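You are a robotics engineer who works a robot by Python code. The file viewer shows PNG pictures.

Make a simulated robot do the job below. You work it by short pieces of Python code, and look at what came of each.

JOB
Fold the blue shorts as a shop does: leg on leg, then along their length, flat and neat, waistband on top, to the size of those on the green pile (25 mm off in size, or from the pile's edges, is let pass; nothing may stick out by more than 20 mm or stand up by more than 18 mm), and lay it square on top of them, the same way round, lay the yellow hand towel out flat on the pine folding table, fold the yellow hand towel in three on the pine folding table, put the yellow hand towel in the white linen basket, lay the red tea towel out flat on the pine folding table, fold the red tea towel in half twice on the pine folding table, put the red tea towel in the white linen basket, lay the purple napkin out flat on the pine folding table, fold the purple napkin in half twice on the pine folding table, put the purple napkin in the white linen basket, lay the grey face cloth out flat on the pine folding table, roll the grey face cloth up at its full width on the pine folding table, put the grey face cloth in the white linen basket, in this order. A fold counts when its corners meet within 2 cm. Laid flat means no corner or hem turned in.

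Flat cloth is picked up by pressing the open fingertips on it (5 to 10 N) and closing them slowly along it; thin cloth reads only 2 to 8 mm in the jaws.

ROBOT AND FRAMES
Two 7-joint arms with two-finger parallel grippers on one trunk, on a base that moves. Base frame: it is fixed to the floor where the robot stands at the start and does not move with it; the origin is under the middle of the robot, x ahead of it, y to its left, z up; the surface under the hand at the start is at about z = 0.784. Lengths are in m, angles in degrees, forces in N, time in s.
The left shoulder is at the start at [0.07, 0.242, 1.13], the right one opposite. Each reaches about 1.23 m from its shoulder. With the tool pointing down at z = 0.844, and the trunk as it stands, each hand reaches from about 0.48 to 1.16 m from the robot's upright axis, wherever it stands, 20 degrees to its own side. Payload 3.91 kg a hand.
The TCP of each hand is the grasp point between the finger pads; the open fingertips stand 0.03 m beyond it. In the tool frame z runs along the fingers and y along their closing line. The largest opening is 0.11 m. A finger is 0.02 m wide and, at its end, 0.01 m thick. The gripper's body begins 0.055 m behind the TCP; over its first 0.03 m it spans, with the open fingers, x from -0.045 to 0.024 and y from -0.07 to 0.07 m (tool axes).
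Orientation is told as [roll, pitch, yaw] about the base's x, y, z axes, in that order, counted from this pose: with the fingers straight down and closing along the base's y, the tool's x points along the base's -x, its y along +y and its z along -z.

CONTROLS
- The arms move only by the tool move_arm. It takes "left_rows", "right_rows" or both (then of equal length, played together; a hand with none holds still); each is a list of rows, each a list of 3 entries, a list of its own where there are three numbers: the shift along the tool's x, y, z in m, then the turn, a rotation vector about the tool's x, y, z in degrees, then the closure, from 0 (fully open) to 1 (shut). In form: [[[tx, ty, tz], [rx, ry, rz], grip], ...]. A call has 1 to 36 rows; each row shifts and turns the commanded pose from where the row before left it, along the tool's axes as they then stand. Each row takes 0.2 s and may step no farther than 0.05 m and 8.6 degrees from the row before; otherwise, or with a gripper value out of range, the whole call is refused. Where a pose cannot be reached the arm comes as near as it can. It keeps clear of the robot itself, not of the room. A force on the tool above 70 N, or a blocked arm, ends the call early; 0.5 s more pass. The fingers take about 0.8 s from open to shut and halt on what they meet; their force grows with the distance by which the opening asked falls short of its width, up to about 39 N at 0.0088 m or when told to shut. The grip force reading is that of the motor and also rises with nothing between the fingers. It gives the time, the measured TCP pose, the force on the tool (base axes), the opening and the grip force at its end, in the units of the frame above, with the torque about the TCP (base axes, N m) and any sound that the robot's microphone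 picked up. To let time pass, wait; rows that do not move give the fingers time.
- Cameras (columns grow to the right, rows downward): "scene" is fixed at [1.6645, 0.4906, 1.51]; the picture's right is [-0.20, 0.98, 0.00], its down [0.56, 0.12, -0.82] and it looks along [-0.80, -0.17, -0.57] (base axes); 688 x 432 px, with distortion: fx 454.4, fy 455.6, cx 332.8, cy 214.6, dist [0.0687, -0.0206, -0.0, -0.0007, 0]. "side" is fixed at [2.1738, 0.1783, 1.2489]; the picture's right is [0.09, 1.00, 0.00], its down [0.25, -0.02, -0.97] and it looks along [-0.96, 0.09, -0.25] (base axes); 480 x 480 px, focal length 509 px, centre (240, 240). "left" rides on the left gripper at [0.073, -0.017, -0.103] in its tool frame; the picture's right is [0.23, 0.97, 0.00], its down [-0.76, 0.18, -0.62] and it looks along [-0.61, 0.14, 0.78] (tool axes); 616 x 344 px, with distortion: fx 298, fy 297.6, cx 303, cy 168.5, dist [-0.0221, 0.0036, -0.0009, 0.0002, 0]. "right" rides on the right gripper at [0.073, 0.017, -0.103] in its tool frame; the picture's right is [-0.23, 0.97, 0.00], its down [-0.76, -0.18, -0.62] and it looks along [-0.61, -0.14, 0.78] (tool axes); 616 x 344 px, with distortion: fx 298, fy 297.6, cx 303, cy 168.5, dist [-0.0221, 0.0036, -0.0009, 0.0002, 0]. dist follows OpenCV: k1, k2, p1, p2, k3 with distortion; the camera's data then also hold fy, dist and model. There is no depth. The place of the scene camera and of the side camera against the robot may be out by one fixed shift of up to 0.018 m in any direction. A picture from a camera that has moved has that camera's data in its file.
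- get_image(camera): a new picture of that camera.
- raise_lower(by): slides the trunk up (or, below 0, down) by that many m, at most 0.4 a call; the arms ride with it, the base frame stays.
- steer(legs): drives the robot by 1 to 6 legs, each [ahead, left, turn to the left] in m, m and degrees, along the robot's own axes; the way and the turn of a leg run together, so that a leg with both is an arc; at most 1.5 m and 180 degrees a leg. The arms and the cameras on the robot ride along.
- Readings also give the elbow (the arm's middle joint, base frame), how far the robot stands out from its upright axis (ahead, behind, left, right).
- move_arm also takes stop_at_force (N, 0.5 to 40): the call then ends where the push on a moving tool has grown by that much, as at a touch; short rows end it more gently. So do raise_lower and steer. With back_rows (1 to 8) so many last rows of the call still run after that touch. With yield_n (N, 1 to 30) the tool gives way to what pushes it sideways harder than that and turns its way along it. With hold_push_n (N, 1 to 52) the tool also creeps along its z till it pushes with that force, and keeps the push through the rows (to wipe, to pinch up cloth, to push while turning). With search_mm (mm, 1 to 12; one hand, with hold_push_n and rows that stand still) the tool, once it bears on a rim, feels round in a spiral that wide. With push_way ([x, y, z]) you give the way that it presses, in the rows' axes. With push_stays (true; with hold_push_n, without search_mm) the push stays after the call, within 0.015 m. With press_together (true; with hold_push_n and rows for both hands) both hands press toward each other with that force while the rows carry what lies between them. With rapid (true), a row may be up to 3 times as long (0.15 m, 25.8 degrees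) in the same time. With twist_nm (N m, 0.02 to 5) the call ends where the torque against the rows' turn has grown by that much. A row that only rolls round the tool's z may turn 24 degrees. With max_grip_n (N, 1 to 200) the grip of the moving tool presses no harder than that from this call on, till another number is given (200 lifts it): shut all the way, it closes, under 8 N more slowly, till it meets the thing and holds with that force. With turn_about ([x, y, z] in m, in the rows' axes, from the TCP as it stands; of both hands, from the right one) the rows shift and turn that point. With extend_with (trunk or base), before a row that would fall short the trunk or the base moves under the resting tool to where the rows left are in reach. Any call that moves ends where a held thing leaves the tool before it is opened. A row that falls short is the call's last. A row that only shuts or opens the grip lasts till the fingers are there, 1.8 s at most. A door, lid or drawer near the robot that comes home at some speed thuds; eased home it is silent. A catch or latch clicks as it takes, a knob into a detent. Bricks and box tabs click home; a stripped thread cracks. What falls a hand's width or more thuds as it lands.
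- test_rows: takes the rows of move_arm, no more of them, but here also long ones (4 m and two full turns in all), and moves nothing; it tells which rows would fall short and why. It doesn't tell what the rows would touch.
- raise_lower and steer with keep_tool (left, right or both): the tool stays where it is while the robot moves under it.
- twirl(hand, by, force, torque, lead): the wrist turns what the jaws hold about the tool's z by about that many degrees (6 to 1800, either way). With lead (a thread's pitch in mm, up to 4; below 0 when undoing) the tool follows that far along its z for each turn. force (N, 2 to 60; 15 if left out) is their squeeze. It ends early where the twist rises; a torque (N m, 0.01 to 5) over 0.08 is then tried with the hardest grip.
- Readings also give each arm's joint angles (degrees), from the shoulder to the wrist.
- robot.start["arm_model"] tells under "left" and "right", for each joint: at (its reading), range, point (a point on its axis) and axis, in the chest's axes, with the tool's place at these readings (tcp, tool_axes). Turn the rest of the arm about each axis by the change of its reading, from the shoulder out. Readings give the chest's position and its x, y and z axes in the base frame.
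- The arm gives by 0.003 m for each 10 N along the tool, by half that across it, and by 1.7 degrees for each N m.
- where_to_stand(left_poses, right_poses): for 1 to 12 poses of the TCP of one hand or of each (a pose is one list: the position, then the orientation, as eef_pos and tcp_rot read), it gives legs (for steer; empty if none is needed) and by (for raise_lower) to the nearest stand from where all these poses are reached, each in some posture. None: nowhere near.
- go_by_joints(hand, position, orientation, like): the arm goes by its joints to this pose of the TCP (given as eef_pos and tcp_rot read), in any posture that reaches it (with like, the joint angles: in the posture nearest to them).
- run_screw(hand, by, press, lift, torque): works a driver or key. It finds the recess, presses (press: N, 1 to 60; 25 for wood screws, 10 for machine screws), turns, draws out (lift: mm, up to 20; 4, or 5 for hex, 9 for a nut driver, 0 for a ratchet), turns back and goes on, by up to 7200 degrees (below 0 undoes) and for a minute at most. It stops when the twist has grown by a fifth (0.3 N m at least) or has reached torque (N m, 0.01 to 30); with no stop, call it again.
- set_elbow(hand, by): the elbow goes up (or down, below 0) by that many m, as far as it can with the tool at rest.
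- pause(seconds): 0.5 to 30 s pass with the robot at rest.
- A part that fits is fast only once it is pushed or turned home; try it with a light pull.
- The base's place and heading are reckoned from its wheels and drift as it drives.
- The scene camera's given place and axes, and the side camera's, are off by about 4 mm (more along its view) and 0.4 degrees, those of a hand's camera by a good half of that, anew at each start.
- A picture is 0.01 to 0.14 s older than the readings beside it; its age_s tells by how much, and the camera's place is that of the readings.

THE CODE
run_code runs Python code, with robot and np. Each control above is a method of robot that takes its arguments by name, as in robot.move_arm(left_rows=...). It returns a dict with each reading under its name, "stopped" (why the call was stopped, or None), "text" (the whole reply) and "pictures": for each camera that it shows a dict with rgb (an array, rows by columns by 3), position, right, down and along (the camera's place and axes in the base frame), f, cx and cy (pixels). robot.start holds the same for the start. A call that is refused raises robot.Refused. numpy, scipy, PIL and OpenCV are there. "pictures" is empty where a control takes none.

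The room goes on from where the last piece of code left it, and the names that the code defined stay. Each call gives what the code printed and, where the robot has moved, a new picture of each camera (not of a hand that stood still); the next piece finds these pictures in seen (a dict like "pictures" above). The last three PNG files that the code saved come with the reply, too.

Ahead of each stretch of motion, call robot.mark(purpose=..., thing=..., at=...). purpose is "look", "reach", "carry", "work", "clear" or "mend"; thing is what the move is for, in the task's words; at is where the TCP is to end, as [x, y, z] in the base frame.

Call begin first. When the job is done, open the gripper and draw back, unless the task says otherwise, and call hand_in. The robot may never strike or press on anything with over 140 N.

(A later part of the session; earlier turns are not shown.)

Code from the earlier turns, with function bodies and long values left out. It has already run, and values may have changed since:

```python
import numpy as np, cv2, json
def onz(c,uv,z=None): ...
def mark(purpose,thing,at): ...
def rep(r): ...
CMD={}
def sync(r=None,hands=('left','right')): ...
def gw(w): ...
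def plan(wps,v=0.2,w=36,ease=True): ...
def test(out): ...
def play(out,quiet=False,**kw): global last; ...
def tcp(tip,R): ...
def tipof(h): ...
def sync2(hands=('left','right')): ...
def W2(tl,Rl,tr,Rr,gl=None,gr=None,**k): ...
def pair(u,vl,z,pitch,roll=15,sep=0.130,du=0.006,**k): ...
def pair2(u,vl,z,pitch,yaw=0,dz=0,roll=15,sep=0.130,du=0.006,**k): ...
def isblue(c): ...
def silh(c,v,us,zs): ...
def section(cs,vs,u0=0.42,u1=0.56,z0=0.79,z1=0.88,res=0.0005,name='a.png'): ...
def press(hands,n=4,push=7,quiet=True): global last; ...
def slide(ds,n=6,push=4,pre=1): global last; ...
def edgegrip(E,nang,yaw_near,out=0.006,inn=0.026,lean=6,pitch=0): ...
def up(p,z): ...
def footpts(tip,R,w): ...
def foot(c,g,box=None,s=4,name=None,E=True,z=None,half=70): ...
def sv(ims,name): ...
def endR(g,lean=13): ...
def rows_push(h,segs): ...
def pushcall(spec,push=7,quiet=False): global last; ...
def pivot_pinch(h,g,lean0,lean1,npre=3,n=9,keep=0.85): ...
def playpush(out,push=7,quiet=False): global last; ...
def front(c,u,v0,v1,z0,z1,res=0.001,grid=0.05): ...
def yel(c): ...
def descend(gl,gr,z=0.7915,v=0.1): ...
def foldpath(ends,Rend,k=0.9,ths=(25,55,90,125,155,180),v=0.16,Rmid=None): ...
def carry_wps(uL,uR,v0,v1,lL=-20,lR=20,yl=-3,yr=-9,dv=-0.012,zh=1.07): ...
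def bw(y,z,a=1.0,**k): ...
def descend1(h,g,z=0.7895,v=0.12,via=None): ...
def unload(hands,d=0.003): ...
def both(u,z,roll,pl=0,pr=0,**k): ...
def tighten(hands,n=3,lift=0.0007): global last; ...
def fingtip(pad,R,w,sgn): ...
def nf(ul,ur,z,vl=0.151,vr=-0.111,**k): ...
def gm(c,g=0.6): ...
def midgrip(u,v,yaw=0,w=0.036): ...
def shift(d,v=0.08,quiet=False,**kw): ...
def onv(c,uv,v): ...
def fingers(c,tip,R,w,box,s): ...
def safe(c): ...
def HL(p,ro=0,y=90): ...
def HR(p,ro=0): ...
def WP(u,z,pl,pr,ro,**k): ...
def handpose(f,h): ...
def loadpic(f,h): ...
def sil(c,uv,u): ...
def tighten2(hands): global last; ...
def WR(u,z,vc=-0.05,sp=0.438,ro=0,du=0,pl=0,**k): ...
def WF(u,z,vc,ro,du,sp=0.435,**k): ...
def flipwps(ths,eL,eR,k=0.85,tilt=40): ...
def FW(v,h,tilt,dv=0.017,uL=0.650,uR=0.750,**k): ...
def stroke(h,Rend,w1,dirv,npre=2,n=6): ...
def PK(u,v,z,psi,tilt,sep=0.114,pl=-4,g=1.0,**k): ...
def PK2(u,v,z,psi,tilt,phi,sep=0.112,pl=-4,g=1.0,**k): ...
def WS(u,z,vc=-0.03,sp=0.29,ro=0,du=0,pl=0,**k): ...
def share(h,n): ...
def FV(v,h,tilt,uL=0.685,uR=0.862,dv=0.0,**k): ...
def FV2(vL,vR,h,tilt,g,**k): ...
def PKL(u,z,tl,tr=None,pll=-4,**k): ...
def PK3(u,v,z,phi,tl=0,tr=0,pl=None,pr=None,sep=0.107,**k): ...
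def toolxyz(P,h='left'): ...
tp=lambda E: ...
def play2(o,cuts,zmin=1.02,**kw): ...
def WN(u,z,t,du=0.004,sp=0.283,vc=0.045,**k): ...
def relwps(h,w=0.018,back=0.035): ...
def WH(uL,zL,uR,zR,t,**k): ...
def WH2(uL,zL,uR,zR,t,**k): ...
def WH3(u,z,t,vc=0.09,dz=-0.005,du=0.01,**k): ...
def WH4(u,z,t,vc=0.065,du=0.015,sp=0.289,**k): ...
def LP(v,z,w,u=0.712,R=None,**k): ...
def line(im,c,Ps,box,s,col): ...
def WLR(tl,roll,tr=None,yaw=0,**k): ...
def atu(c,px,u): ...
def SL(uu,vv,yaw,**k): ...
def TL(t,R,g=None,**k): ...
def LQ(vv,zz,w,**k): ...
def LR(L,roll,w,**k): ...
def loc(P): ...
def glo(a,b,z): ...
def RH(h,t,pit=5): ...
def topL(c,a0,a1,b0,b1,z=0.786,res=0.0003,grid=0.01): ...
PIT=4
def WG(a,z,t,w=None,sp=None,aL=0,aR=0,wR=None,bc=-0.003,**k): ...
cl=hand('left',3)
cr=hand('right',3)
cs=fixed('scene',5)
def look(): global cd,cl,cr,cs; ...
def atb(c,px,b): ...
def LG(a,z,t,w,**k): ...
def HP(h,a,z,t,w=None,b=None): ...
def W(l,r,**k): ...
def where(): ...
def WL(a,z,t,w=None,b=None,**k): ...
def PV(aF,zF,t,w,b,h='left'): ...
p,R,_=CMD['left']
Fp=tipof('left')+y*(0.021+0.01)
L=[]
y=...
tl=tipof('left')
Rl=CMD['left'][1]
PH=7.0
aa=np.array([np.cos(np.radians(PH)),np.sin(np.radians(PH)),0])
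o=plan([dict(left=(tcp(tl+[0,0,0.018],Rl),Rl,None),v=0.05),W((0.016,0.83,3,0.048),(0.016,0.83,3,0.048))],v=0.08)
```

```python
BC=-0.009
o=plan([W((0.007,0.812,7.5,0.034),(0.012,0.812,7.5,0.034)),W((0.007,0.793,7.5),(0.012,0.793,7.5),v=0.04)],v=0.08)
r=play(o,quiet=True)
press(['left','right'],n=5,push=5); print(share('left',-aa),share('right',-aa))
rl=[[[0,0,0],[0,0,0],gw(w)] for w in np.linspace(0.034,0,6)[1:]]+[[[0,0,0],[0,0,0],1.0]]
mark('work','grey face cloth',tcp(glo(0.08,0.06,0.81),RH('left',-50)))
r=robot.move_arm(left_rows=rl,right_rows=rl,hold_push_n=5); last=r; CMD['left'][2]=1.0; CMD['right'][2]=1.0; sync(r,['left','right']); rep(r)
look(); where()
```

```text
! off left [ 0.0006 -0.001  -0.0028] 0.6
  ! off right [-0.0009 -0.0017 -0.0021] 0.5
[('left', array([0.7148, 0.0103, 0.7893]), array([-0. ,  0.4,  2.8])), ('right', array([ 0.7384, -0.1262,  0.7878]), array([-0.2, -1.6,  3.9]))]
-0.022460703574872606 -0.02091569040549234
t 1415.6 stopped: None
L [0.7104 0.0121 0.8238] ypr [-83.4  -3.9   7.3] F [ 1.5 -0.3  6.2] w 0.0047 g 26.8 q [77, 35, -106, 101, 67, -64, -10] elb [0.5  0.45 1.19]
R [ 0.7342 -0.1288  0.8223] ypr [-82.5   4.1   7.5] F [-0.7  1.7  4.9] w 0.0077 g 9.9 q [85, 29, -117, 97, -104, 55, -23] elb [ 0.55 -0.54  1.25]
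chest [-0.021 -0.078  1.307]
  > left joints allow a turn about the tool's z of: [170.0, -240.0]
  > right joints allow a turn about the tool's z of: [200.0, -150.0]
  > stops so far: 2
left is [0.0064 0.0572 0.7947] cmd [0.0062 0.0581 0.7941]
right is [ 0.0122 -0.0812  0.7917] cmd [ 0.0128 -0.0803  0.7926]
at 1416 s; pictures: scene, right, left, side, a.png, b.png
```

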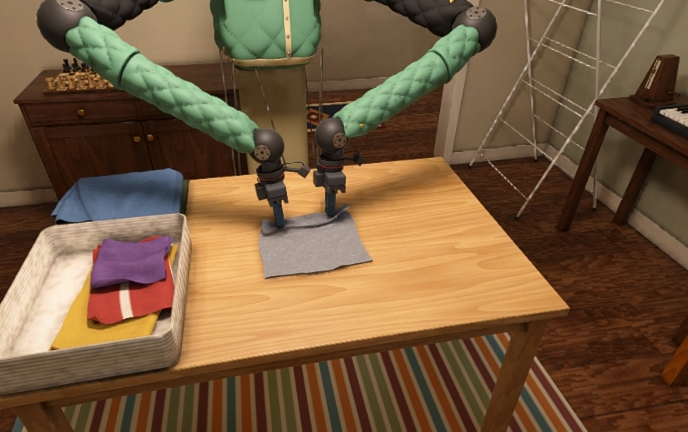

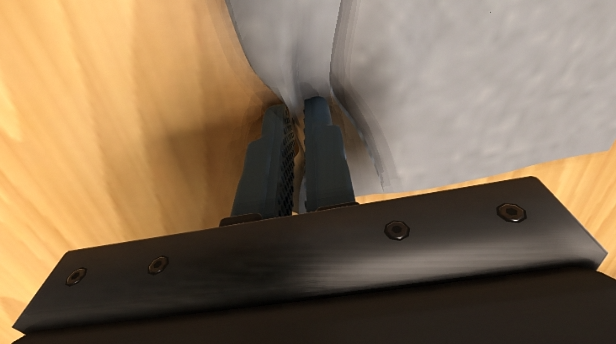

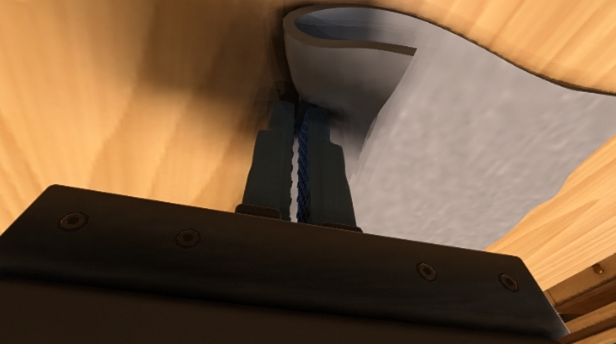

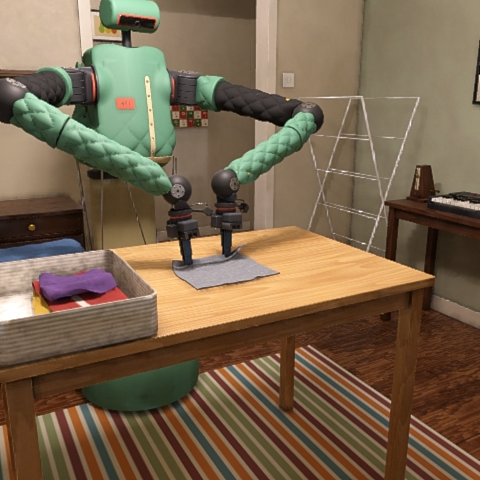

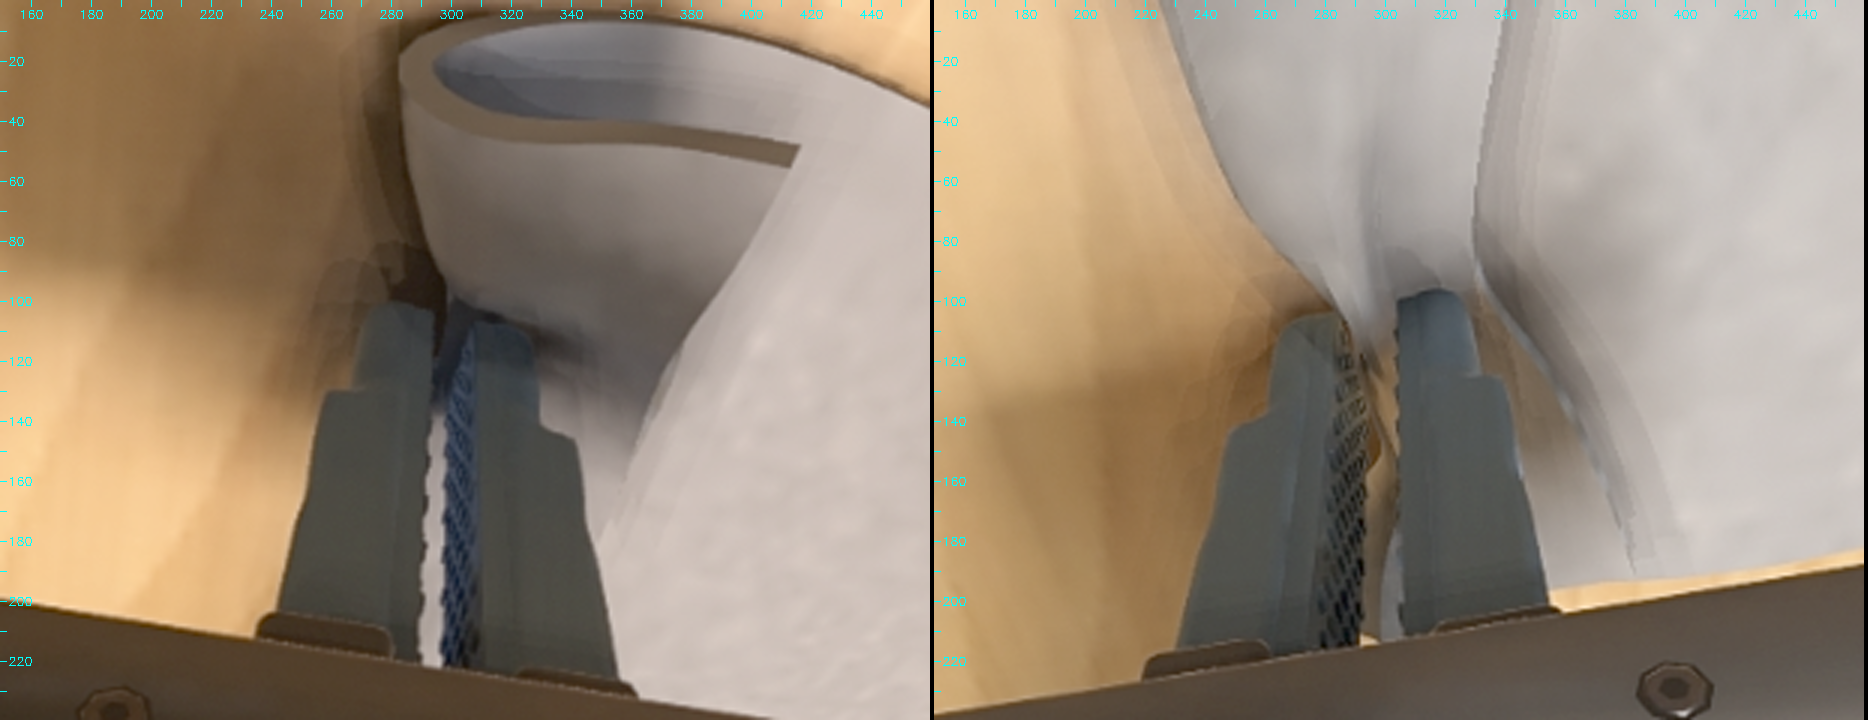

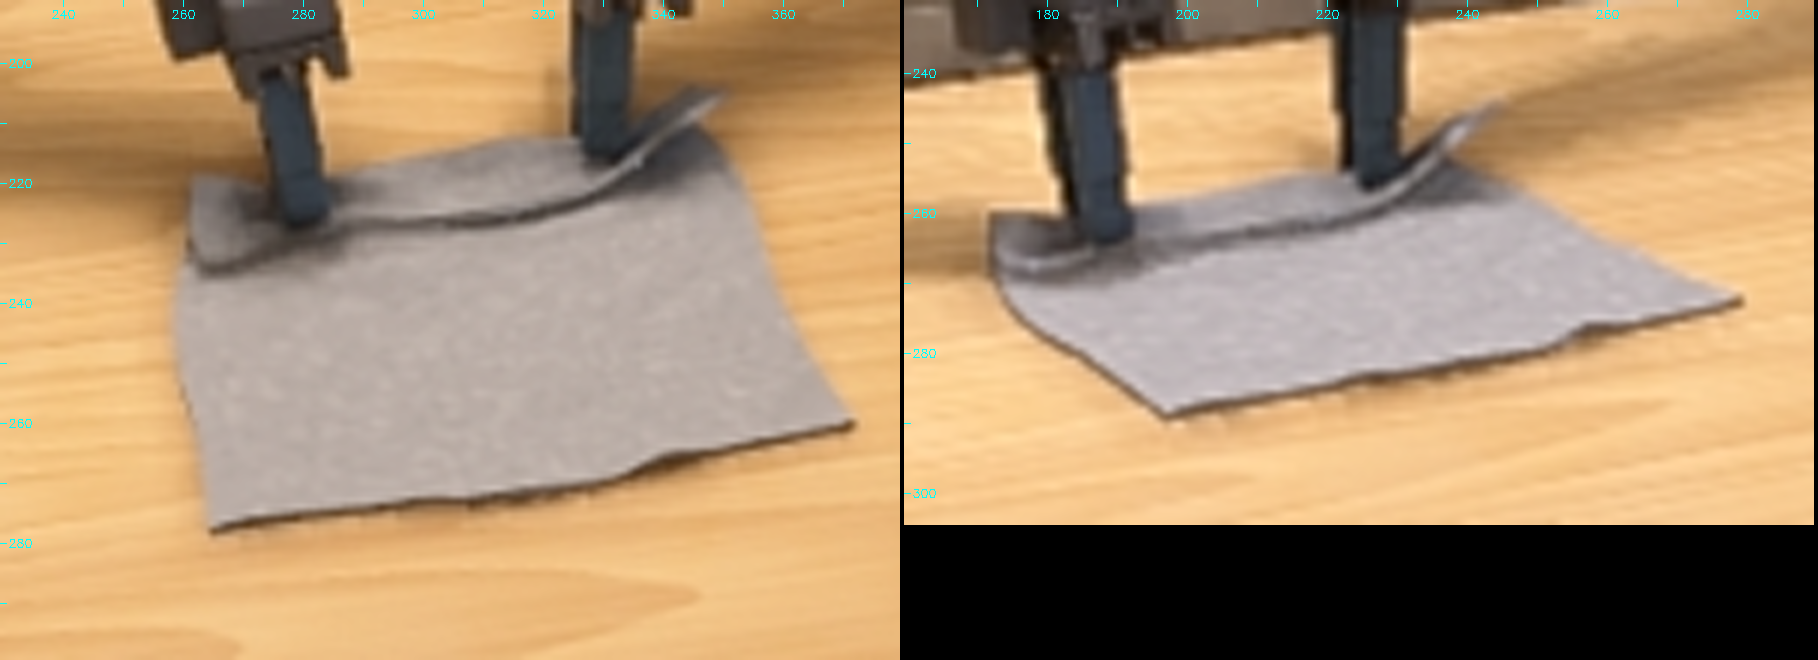

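```python
sync2(['left','right'])
o=plan([W((0.011,0.797,6,0.044),(0.016,0.796,6,0.044),n=4),W((0.013,0.82,6,0.046),(0.018,0.82,6,0.046))],v=0.07)
mark('mend','grey face cloth',o['left'][-1][0])
r=play(o,quiet=True); r=robot.pause(seconds=0.5); where(); look()
sv([topL(cl,-0.04,0.10,-0.05,0.14,z=0.795),topL(cr,-0.04,0.10,-0.15,0.0,z=0.795)],'c.png')
```

```text
! off left [ 0.0011  0.0012 -0.0022] 0.4
left is [0.011  0.0606 0.8227] cmd [0.012  0.06   0.8245]
right is [ 0.0196 -0.0802  0.8214] cmd [ 0.019 -0.08   0.824]
at 1419 s; pictures: scene, right, left, side, a.png, b.png, c.png
```

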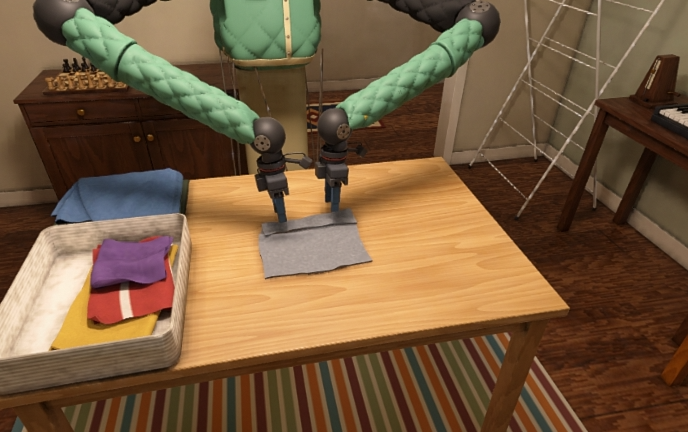

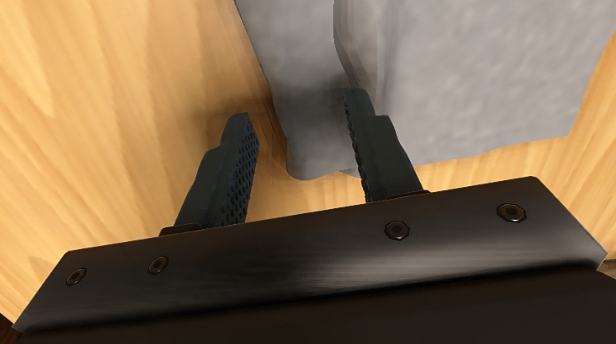

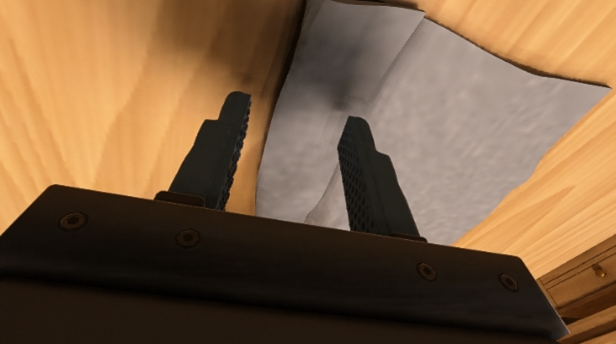

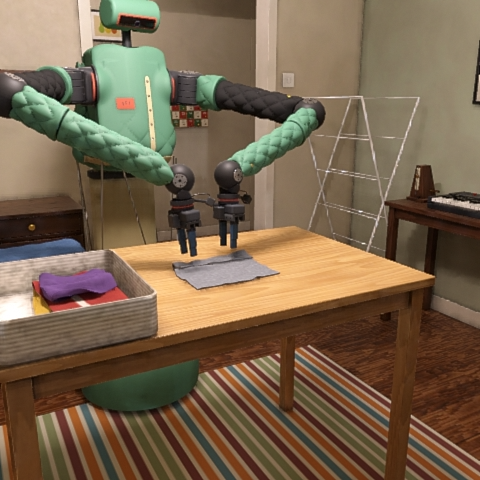

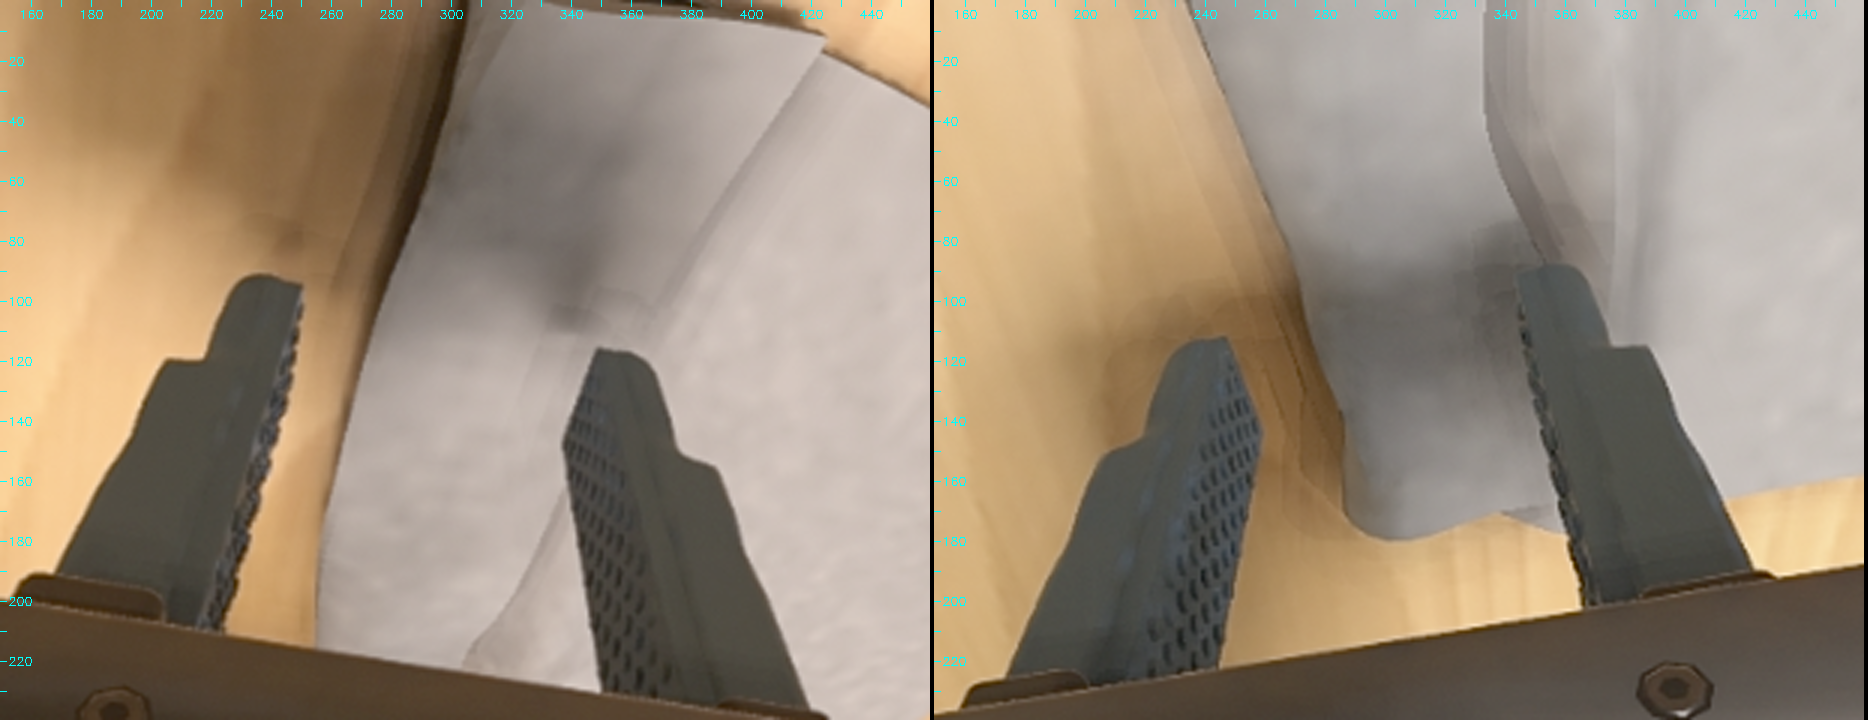

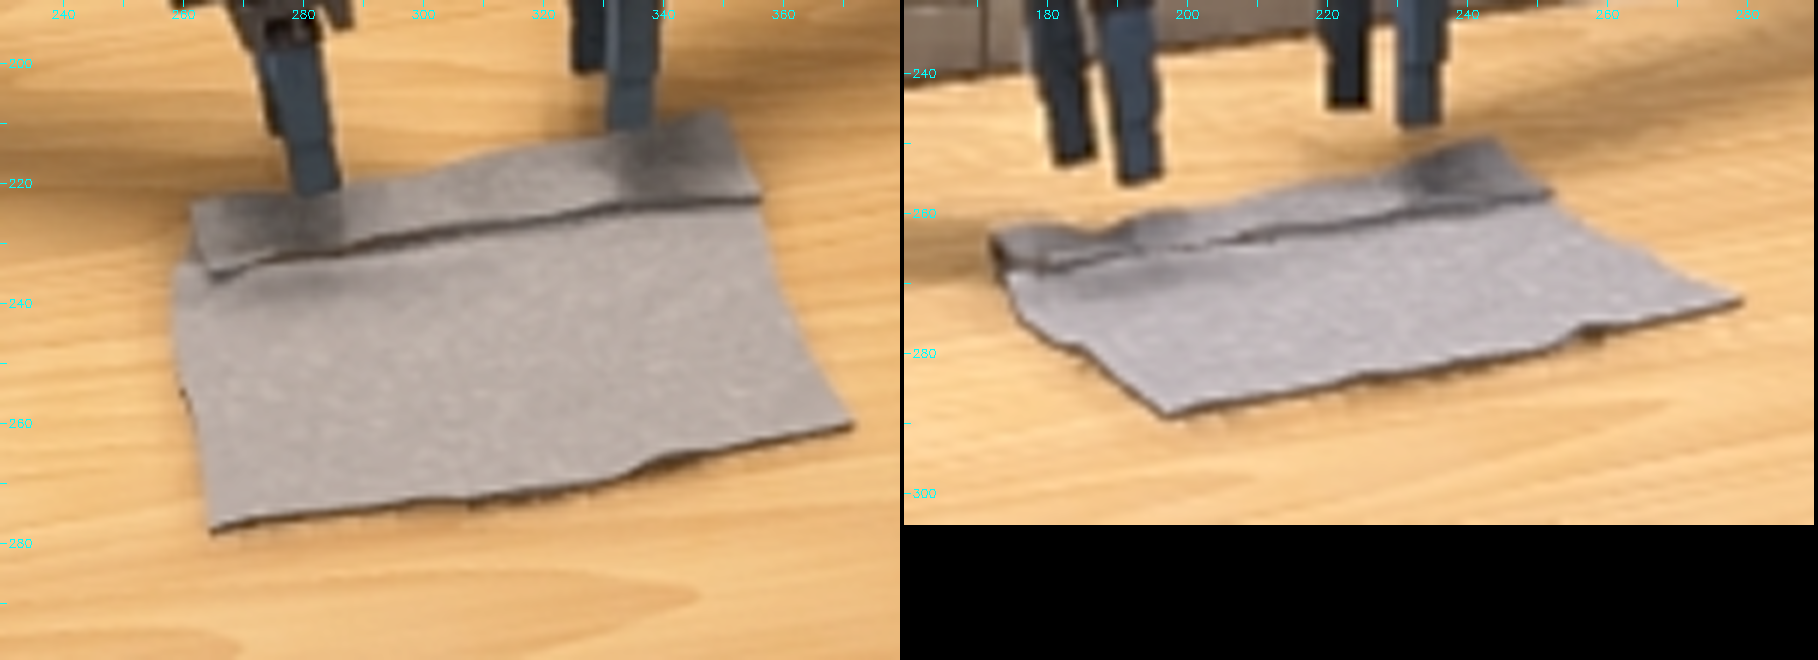

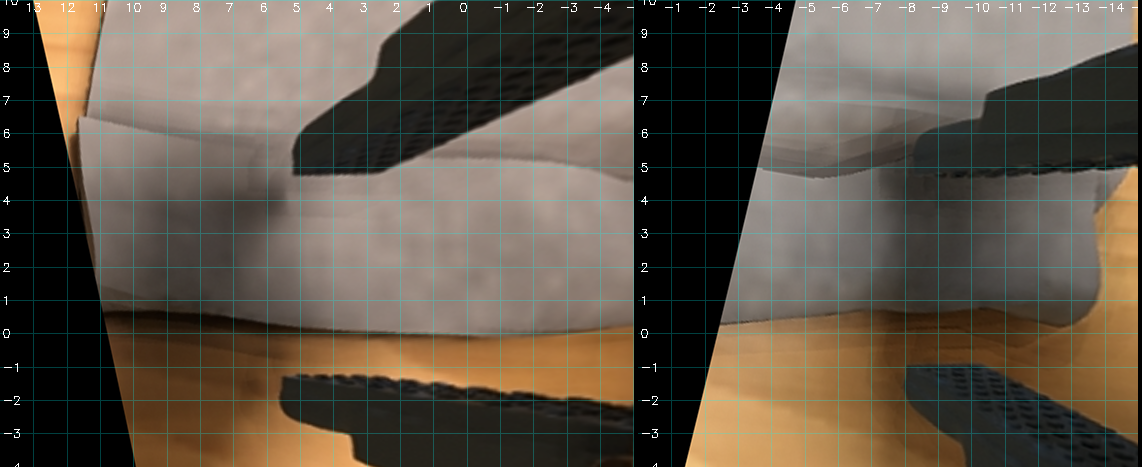

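```python
o=plan([W((0.0185,0.805,6.8,0.043),(0.0195,0.805,7.2,0.040)),W((0.0185,0.792,6.8),(0.0195,0.792,7.2),v=0.04)],v=0.06)
mark('reach','grey face cloth',o['left'][-1][0])
r=play(o,quiet=True)
press(['left','right'],n=6,push=8); print(share('left',-aa),share('right',-aa))
rl=[[[0,0,0],[0,0,0],gw(w)] for w in np.linspace(0.043,0,5)[1:]]+[[[0,0,0],[0,0,0],1.0]]
rr=[[[0,0,0],[0,0,0],gw(w)] for w in np.linspace(0.040,0,5)[1:]]+[[[0,0,0],[0,0,0],1.0]]
mark('work','grey face cloth',tcp(glo(0.08,0.06,0.81),RH('left',-50)))
r=robot.move_arm(left_rows=rl,right_rows=rr,hold_push_n=8); last=r; CMD['left'][2]=1.0; CMD['right'][2]=1.0; sync(r,['left','right']); rep(r)
look(); where()
```

```text
! off left [ 0.0019  0.0008 -0.0035] 0.8
[('left', array([0.7258, 0.0143, 0.7886]), array([0.3, 0.7, 7.7])), ('right', array([ 0.7462, -0.1245,  0.7877]), array([-2.7, -1.4,  9. ]))]
0.0001520085056067112 0.013063917388100305
t 1428.5 stopped: None
L [0.7237 0.015  0.8224] ypr [-83.3  -4.1   6.7] F [0.8 0.1 8.3] w 0.0067 g 33.0 q [77, 35, -106, 99, 69, -64, -12] elb [0.5  0.44 1.19]
R [ 0.7437 -0.1264  0.8193] ypr [-82.5   4.1   7.3] F [0.  1.4 8.1] w 0.0071 g 15.0 q [84, 28, -116, 95, -104, 55, -24] elb [ 0.55 -0.54  1.24]
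chest [-0.02  -0.078  1.311]
  > left joints allow a turn about the tool's z of: [160.0, -240.0]
  > right joints allow a turn about the tool's z of: [200.0, -150.0]
  > stops so far: 2
left is [0.0178 0.0589 0.7941] cmd [0.0195 0.0594 0.7927]
right is [ 0.0234 -0.0784  0.7891] cmd [ 0.0224 -0.0792  0.7896]
at 1429 s; pictures: scene, right, left, side, a.png, b.png
```

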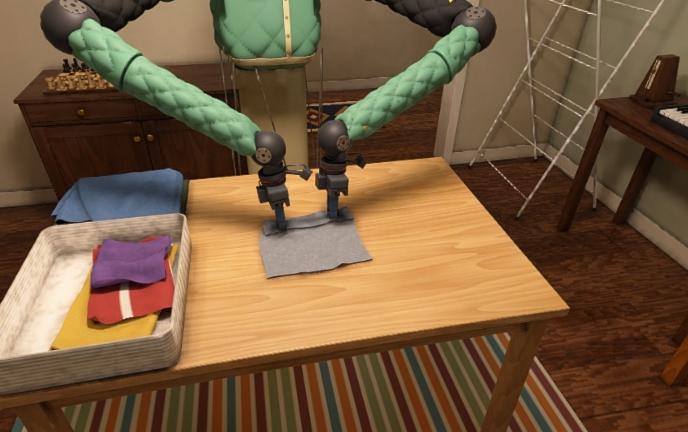

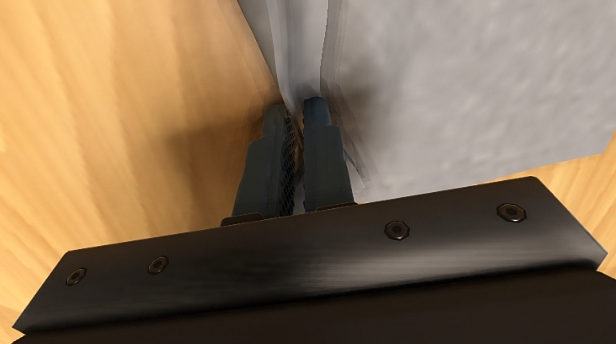

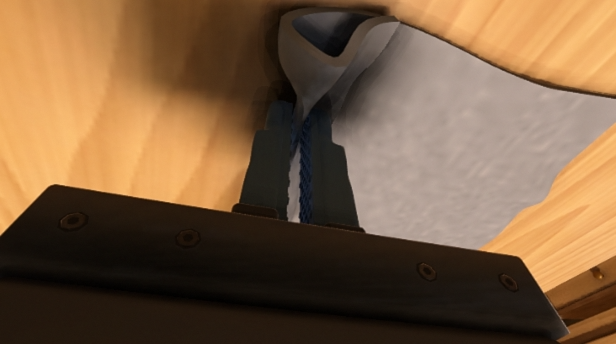

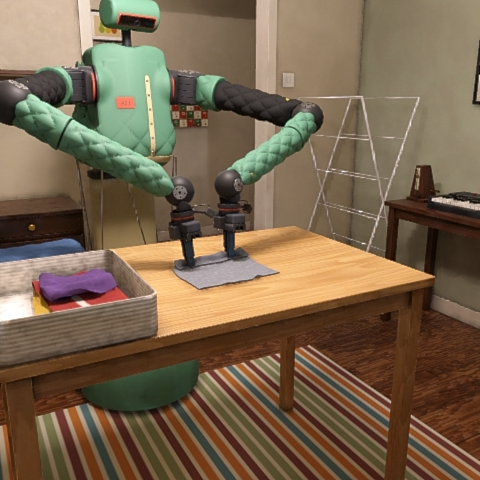

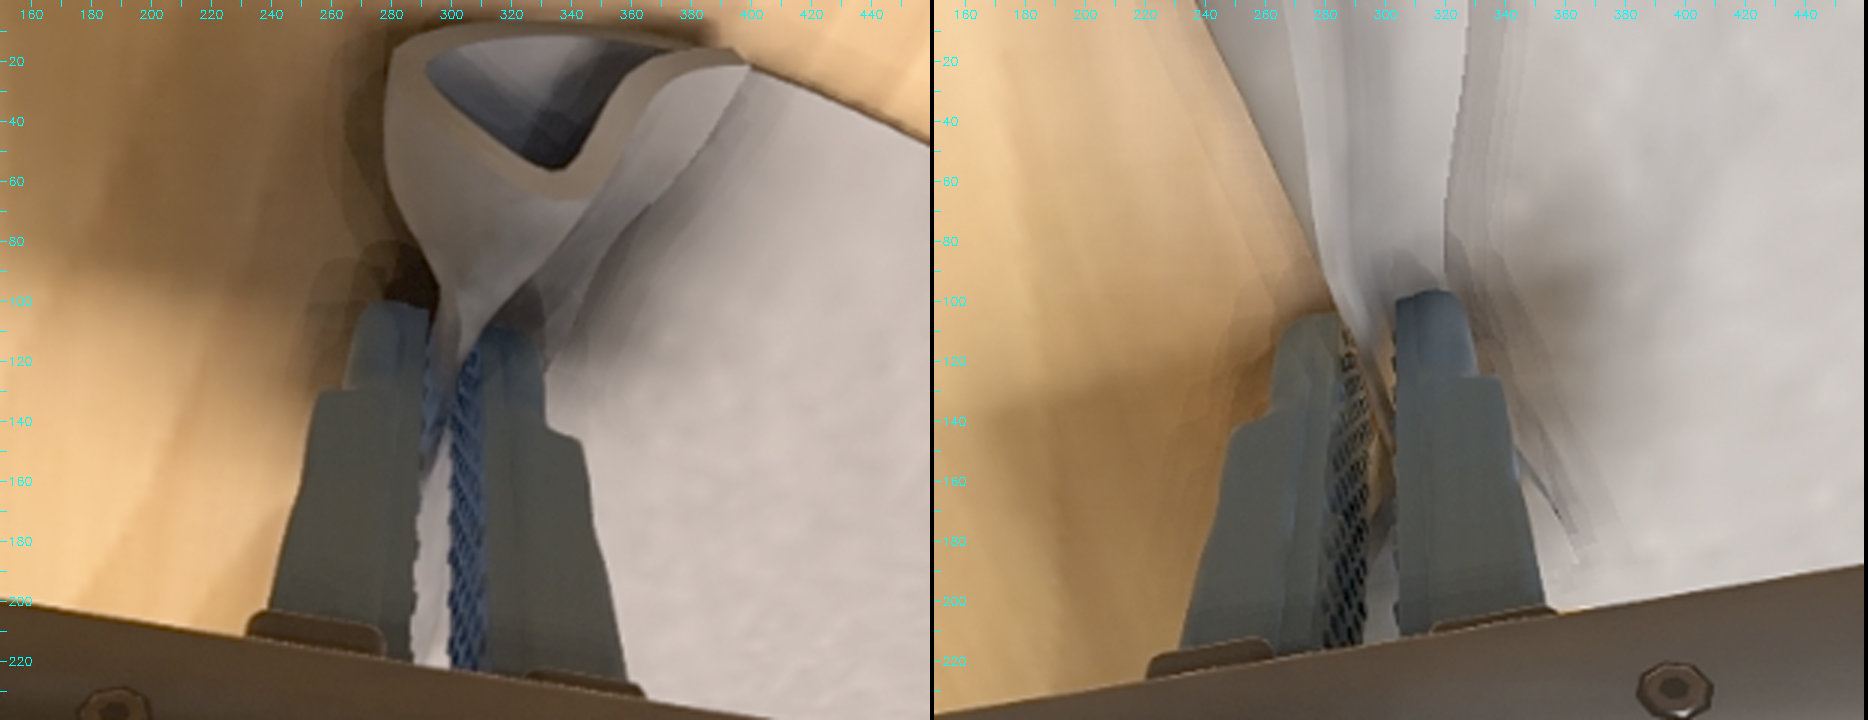

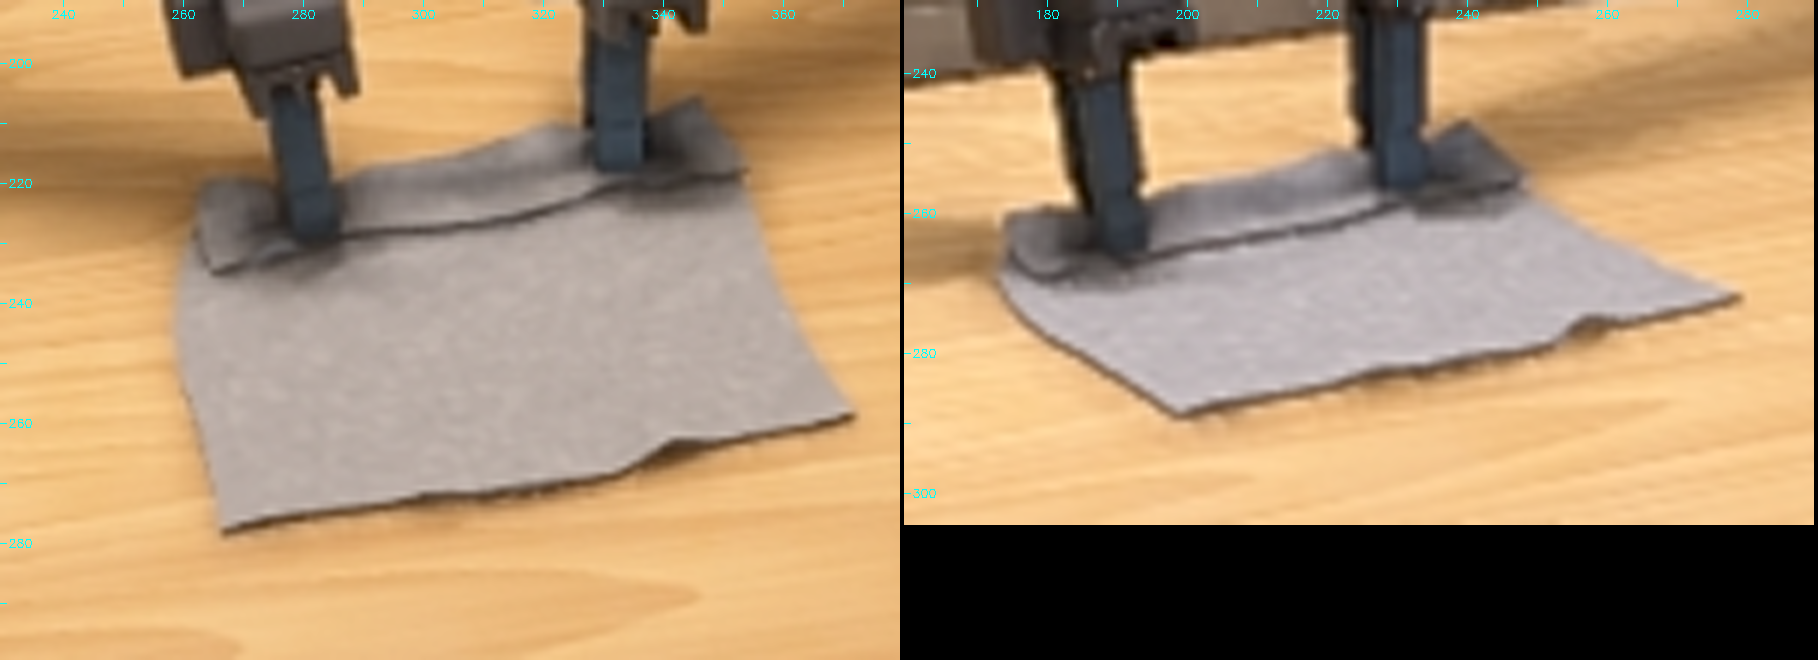

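```python
sync2(['left','right'])
SP=0.136; BC=-0.0098
o=plan([W((0.020,0.812,-4),(0.023,0.809,-4),v=0.05),W((0.038,0.822,-28),(0.039,0.82,-28)),W((0.056,0.814,-44),(0.054,0.812,-44)),W((0.062,0.804,-48),(0.059,0.803,-48),v=0.04)],v=0.07,w=28)
tt=test(o); print(len(o['left']),tt)
if tt.startswith('every'):
    r=play2(o,[0.5]); where(); look()
```

```text
13 every row is in reach
  ! off left [ 0.0001  0.0018 -0.0057] 0.2
  ! off right [-0.0019 -0.0017 -0.0044] 0.2
elbow [ 0.56 -0.49  1.23]
t 1433.3 stopped: None
L [0.7925 0.023  0.8235] ypr [-80.   -2.7 -48.2] F [-0.  -0.6  0.6] w 0.0055 g 29.4 q [71, 19, -98, 55, 119, -101, -47] elb [0.55 0.3  1.14]
R [ 0.8048 -0.1203  0.8231] ypr [-86.    2.5 -48.1] F [ 0.5  0.2 -0.5] w 0.0061 g 10.0 q [76, 9, -110, 46, -58, 104, -59] elb [ 0.58 -0.37  1.16]
chest [-0.019 -0.077  1.309]
  > left joints allow a turn about the tool's z of: [130.0, -230.0]
  > right joints allow a turn about the tool's z of: [240.0, -110.0]
  > stops so far: 2
  ! off left [ 0.0018  0.002  -0.005 ] 0.1
  ! off right [-0.002  -0.002  -0.0039] 0.2
left is [0.061  0.0595 0.8045] cmd [0.061  0.0572 0.8085]
right is [ 0.0572 -0.079   0.8027] cmd [ 0.06   -0.0788  0.807 ]
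at 1433 s; pictures: scene, right, left, side, a.png, b.png
```

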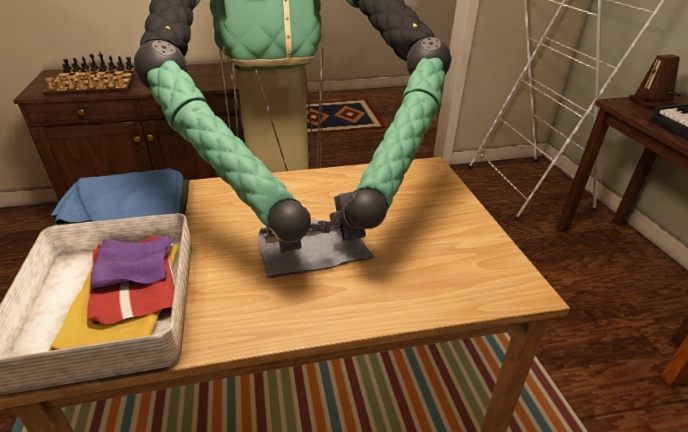

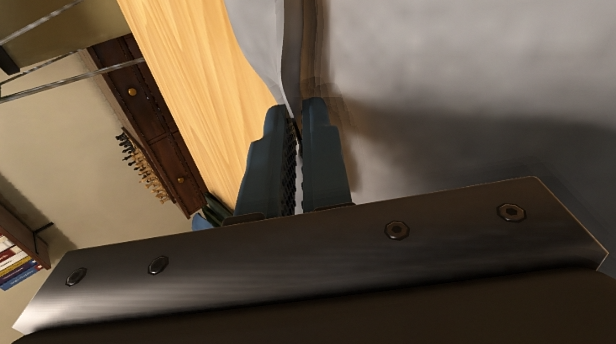

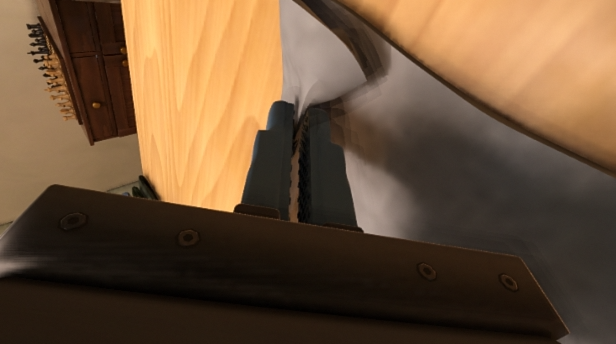

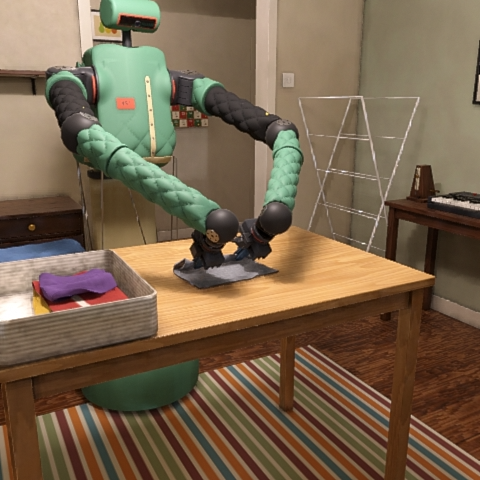

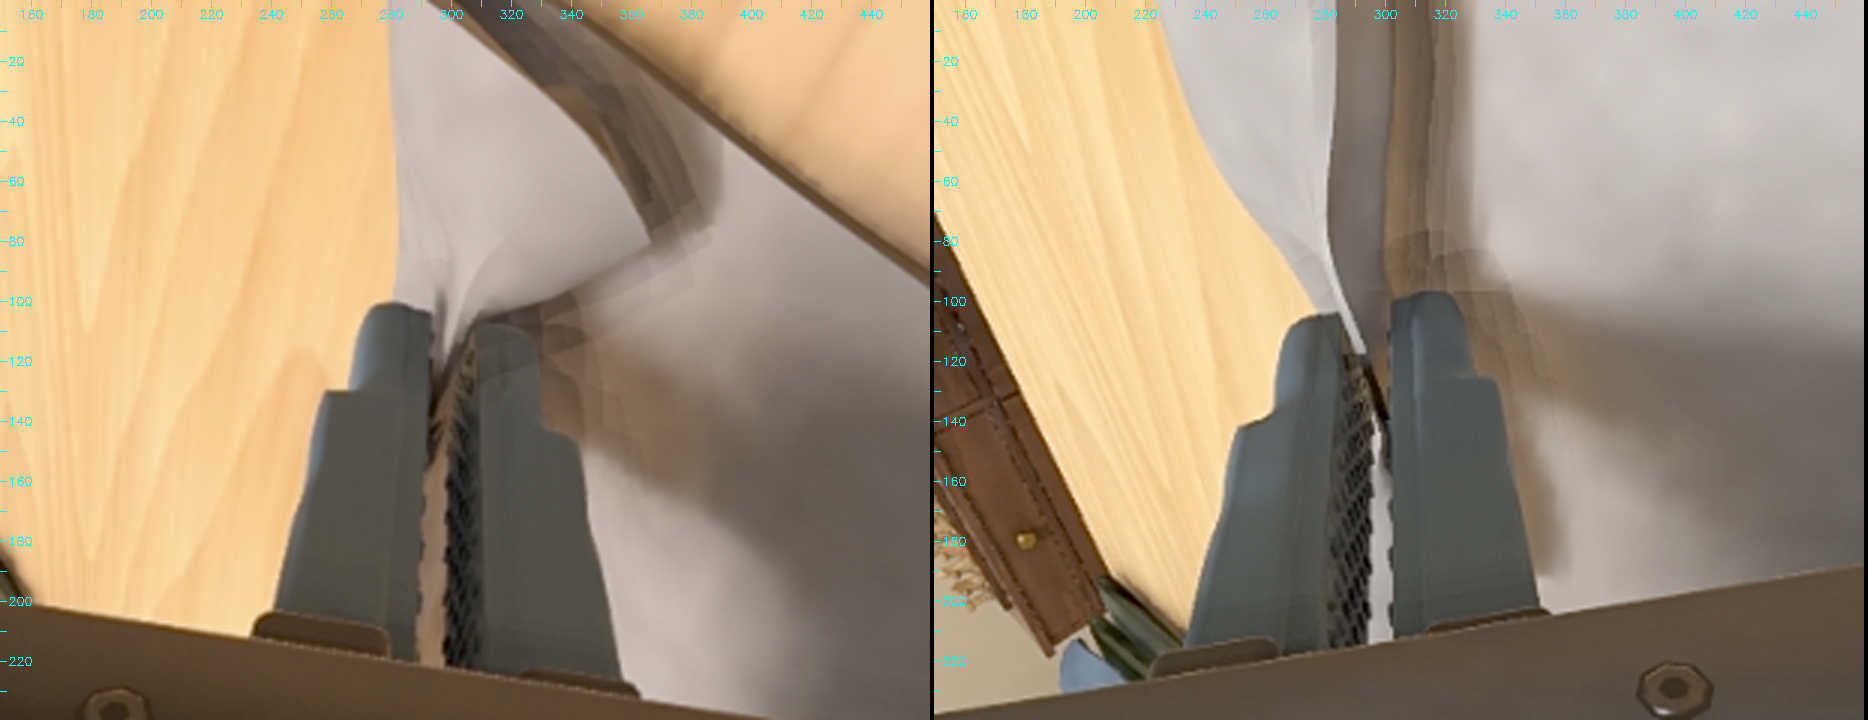

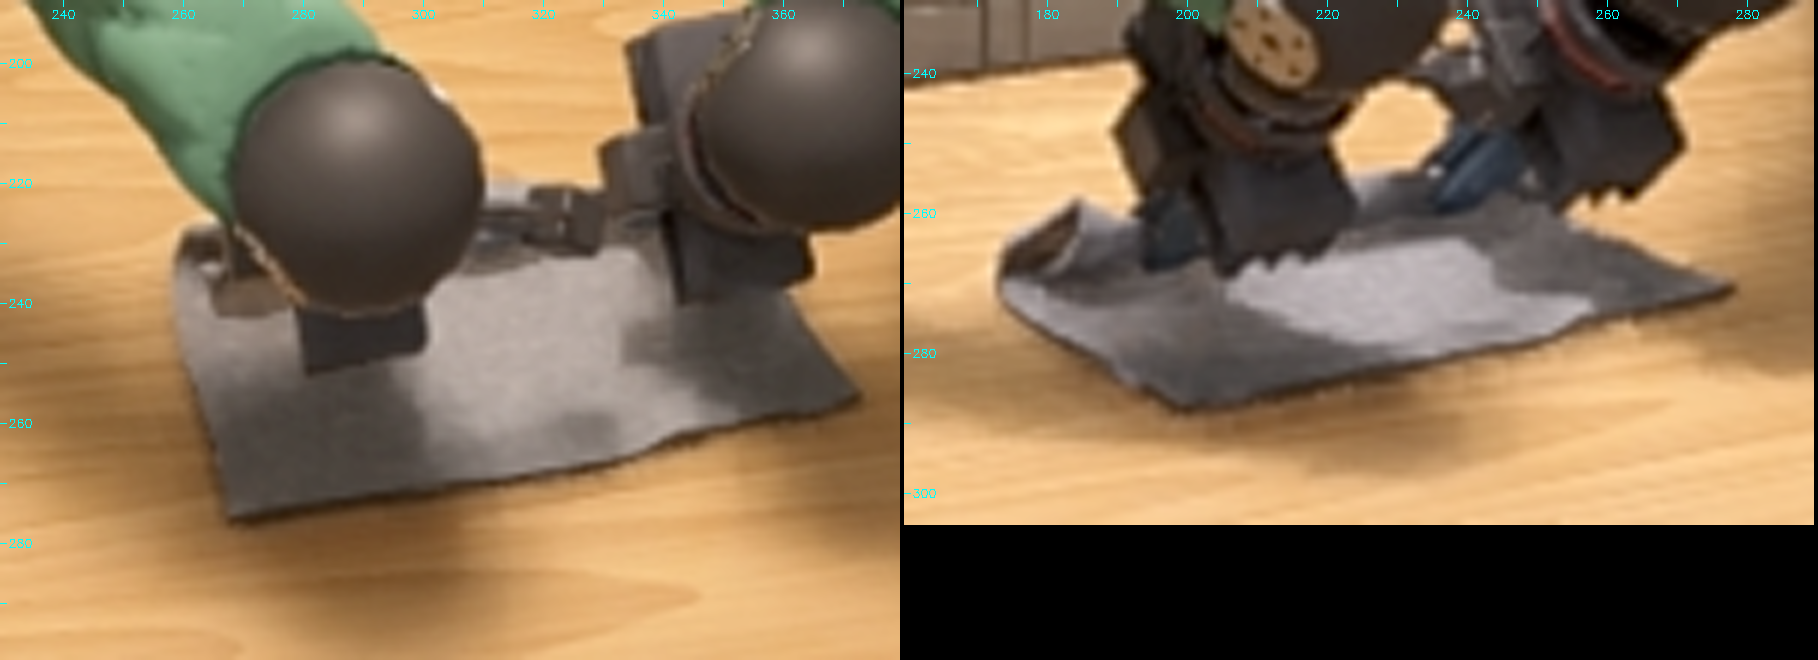

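```python
where()
look()
```

```text
left is [0.061  0.0595 0.8045] cmd [0.061  0.0572 0.8085]
right is [ 0.0572 -0.079   0.8027] cmd [ 0.06   -0.0788  0.807 ]
at 1433 s; pictures: a.png, b.png
```

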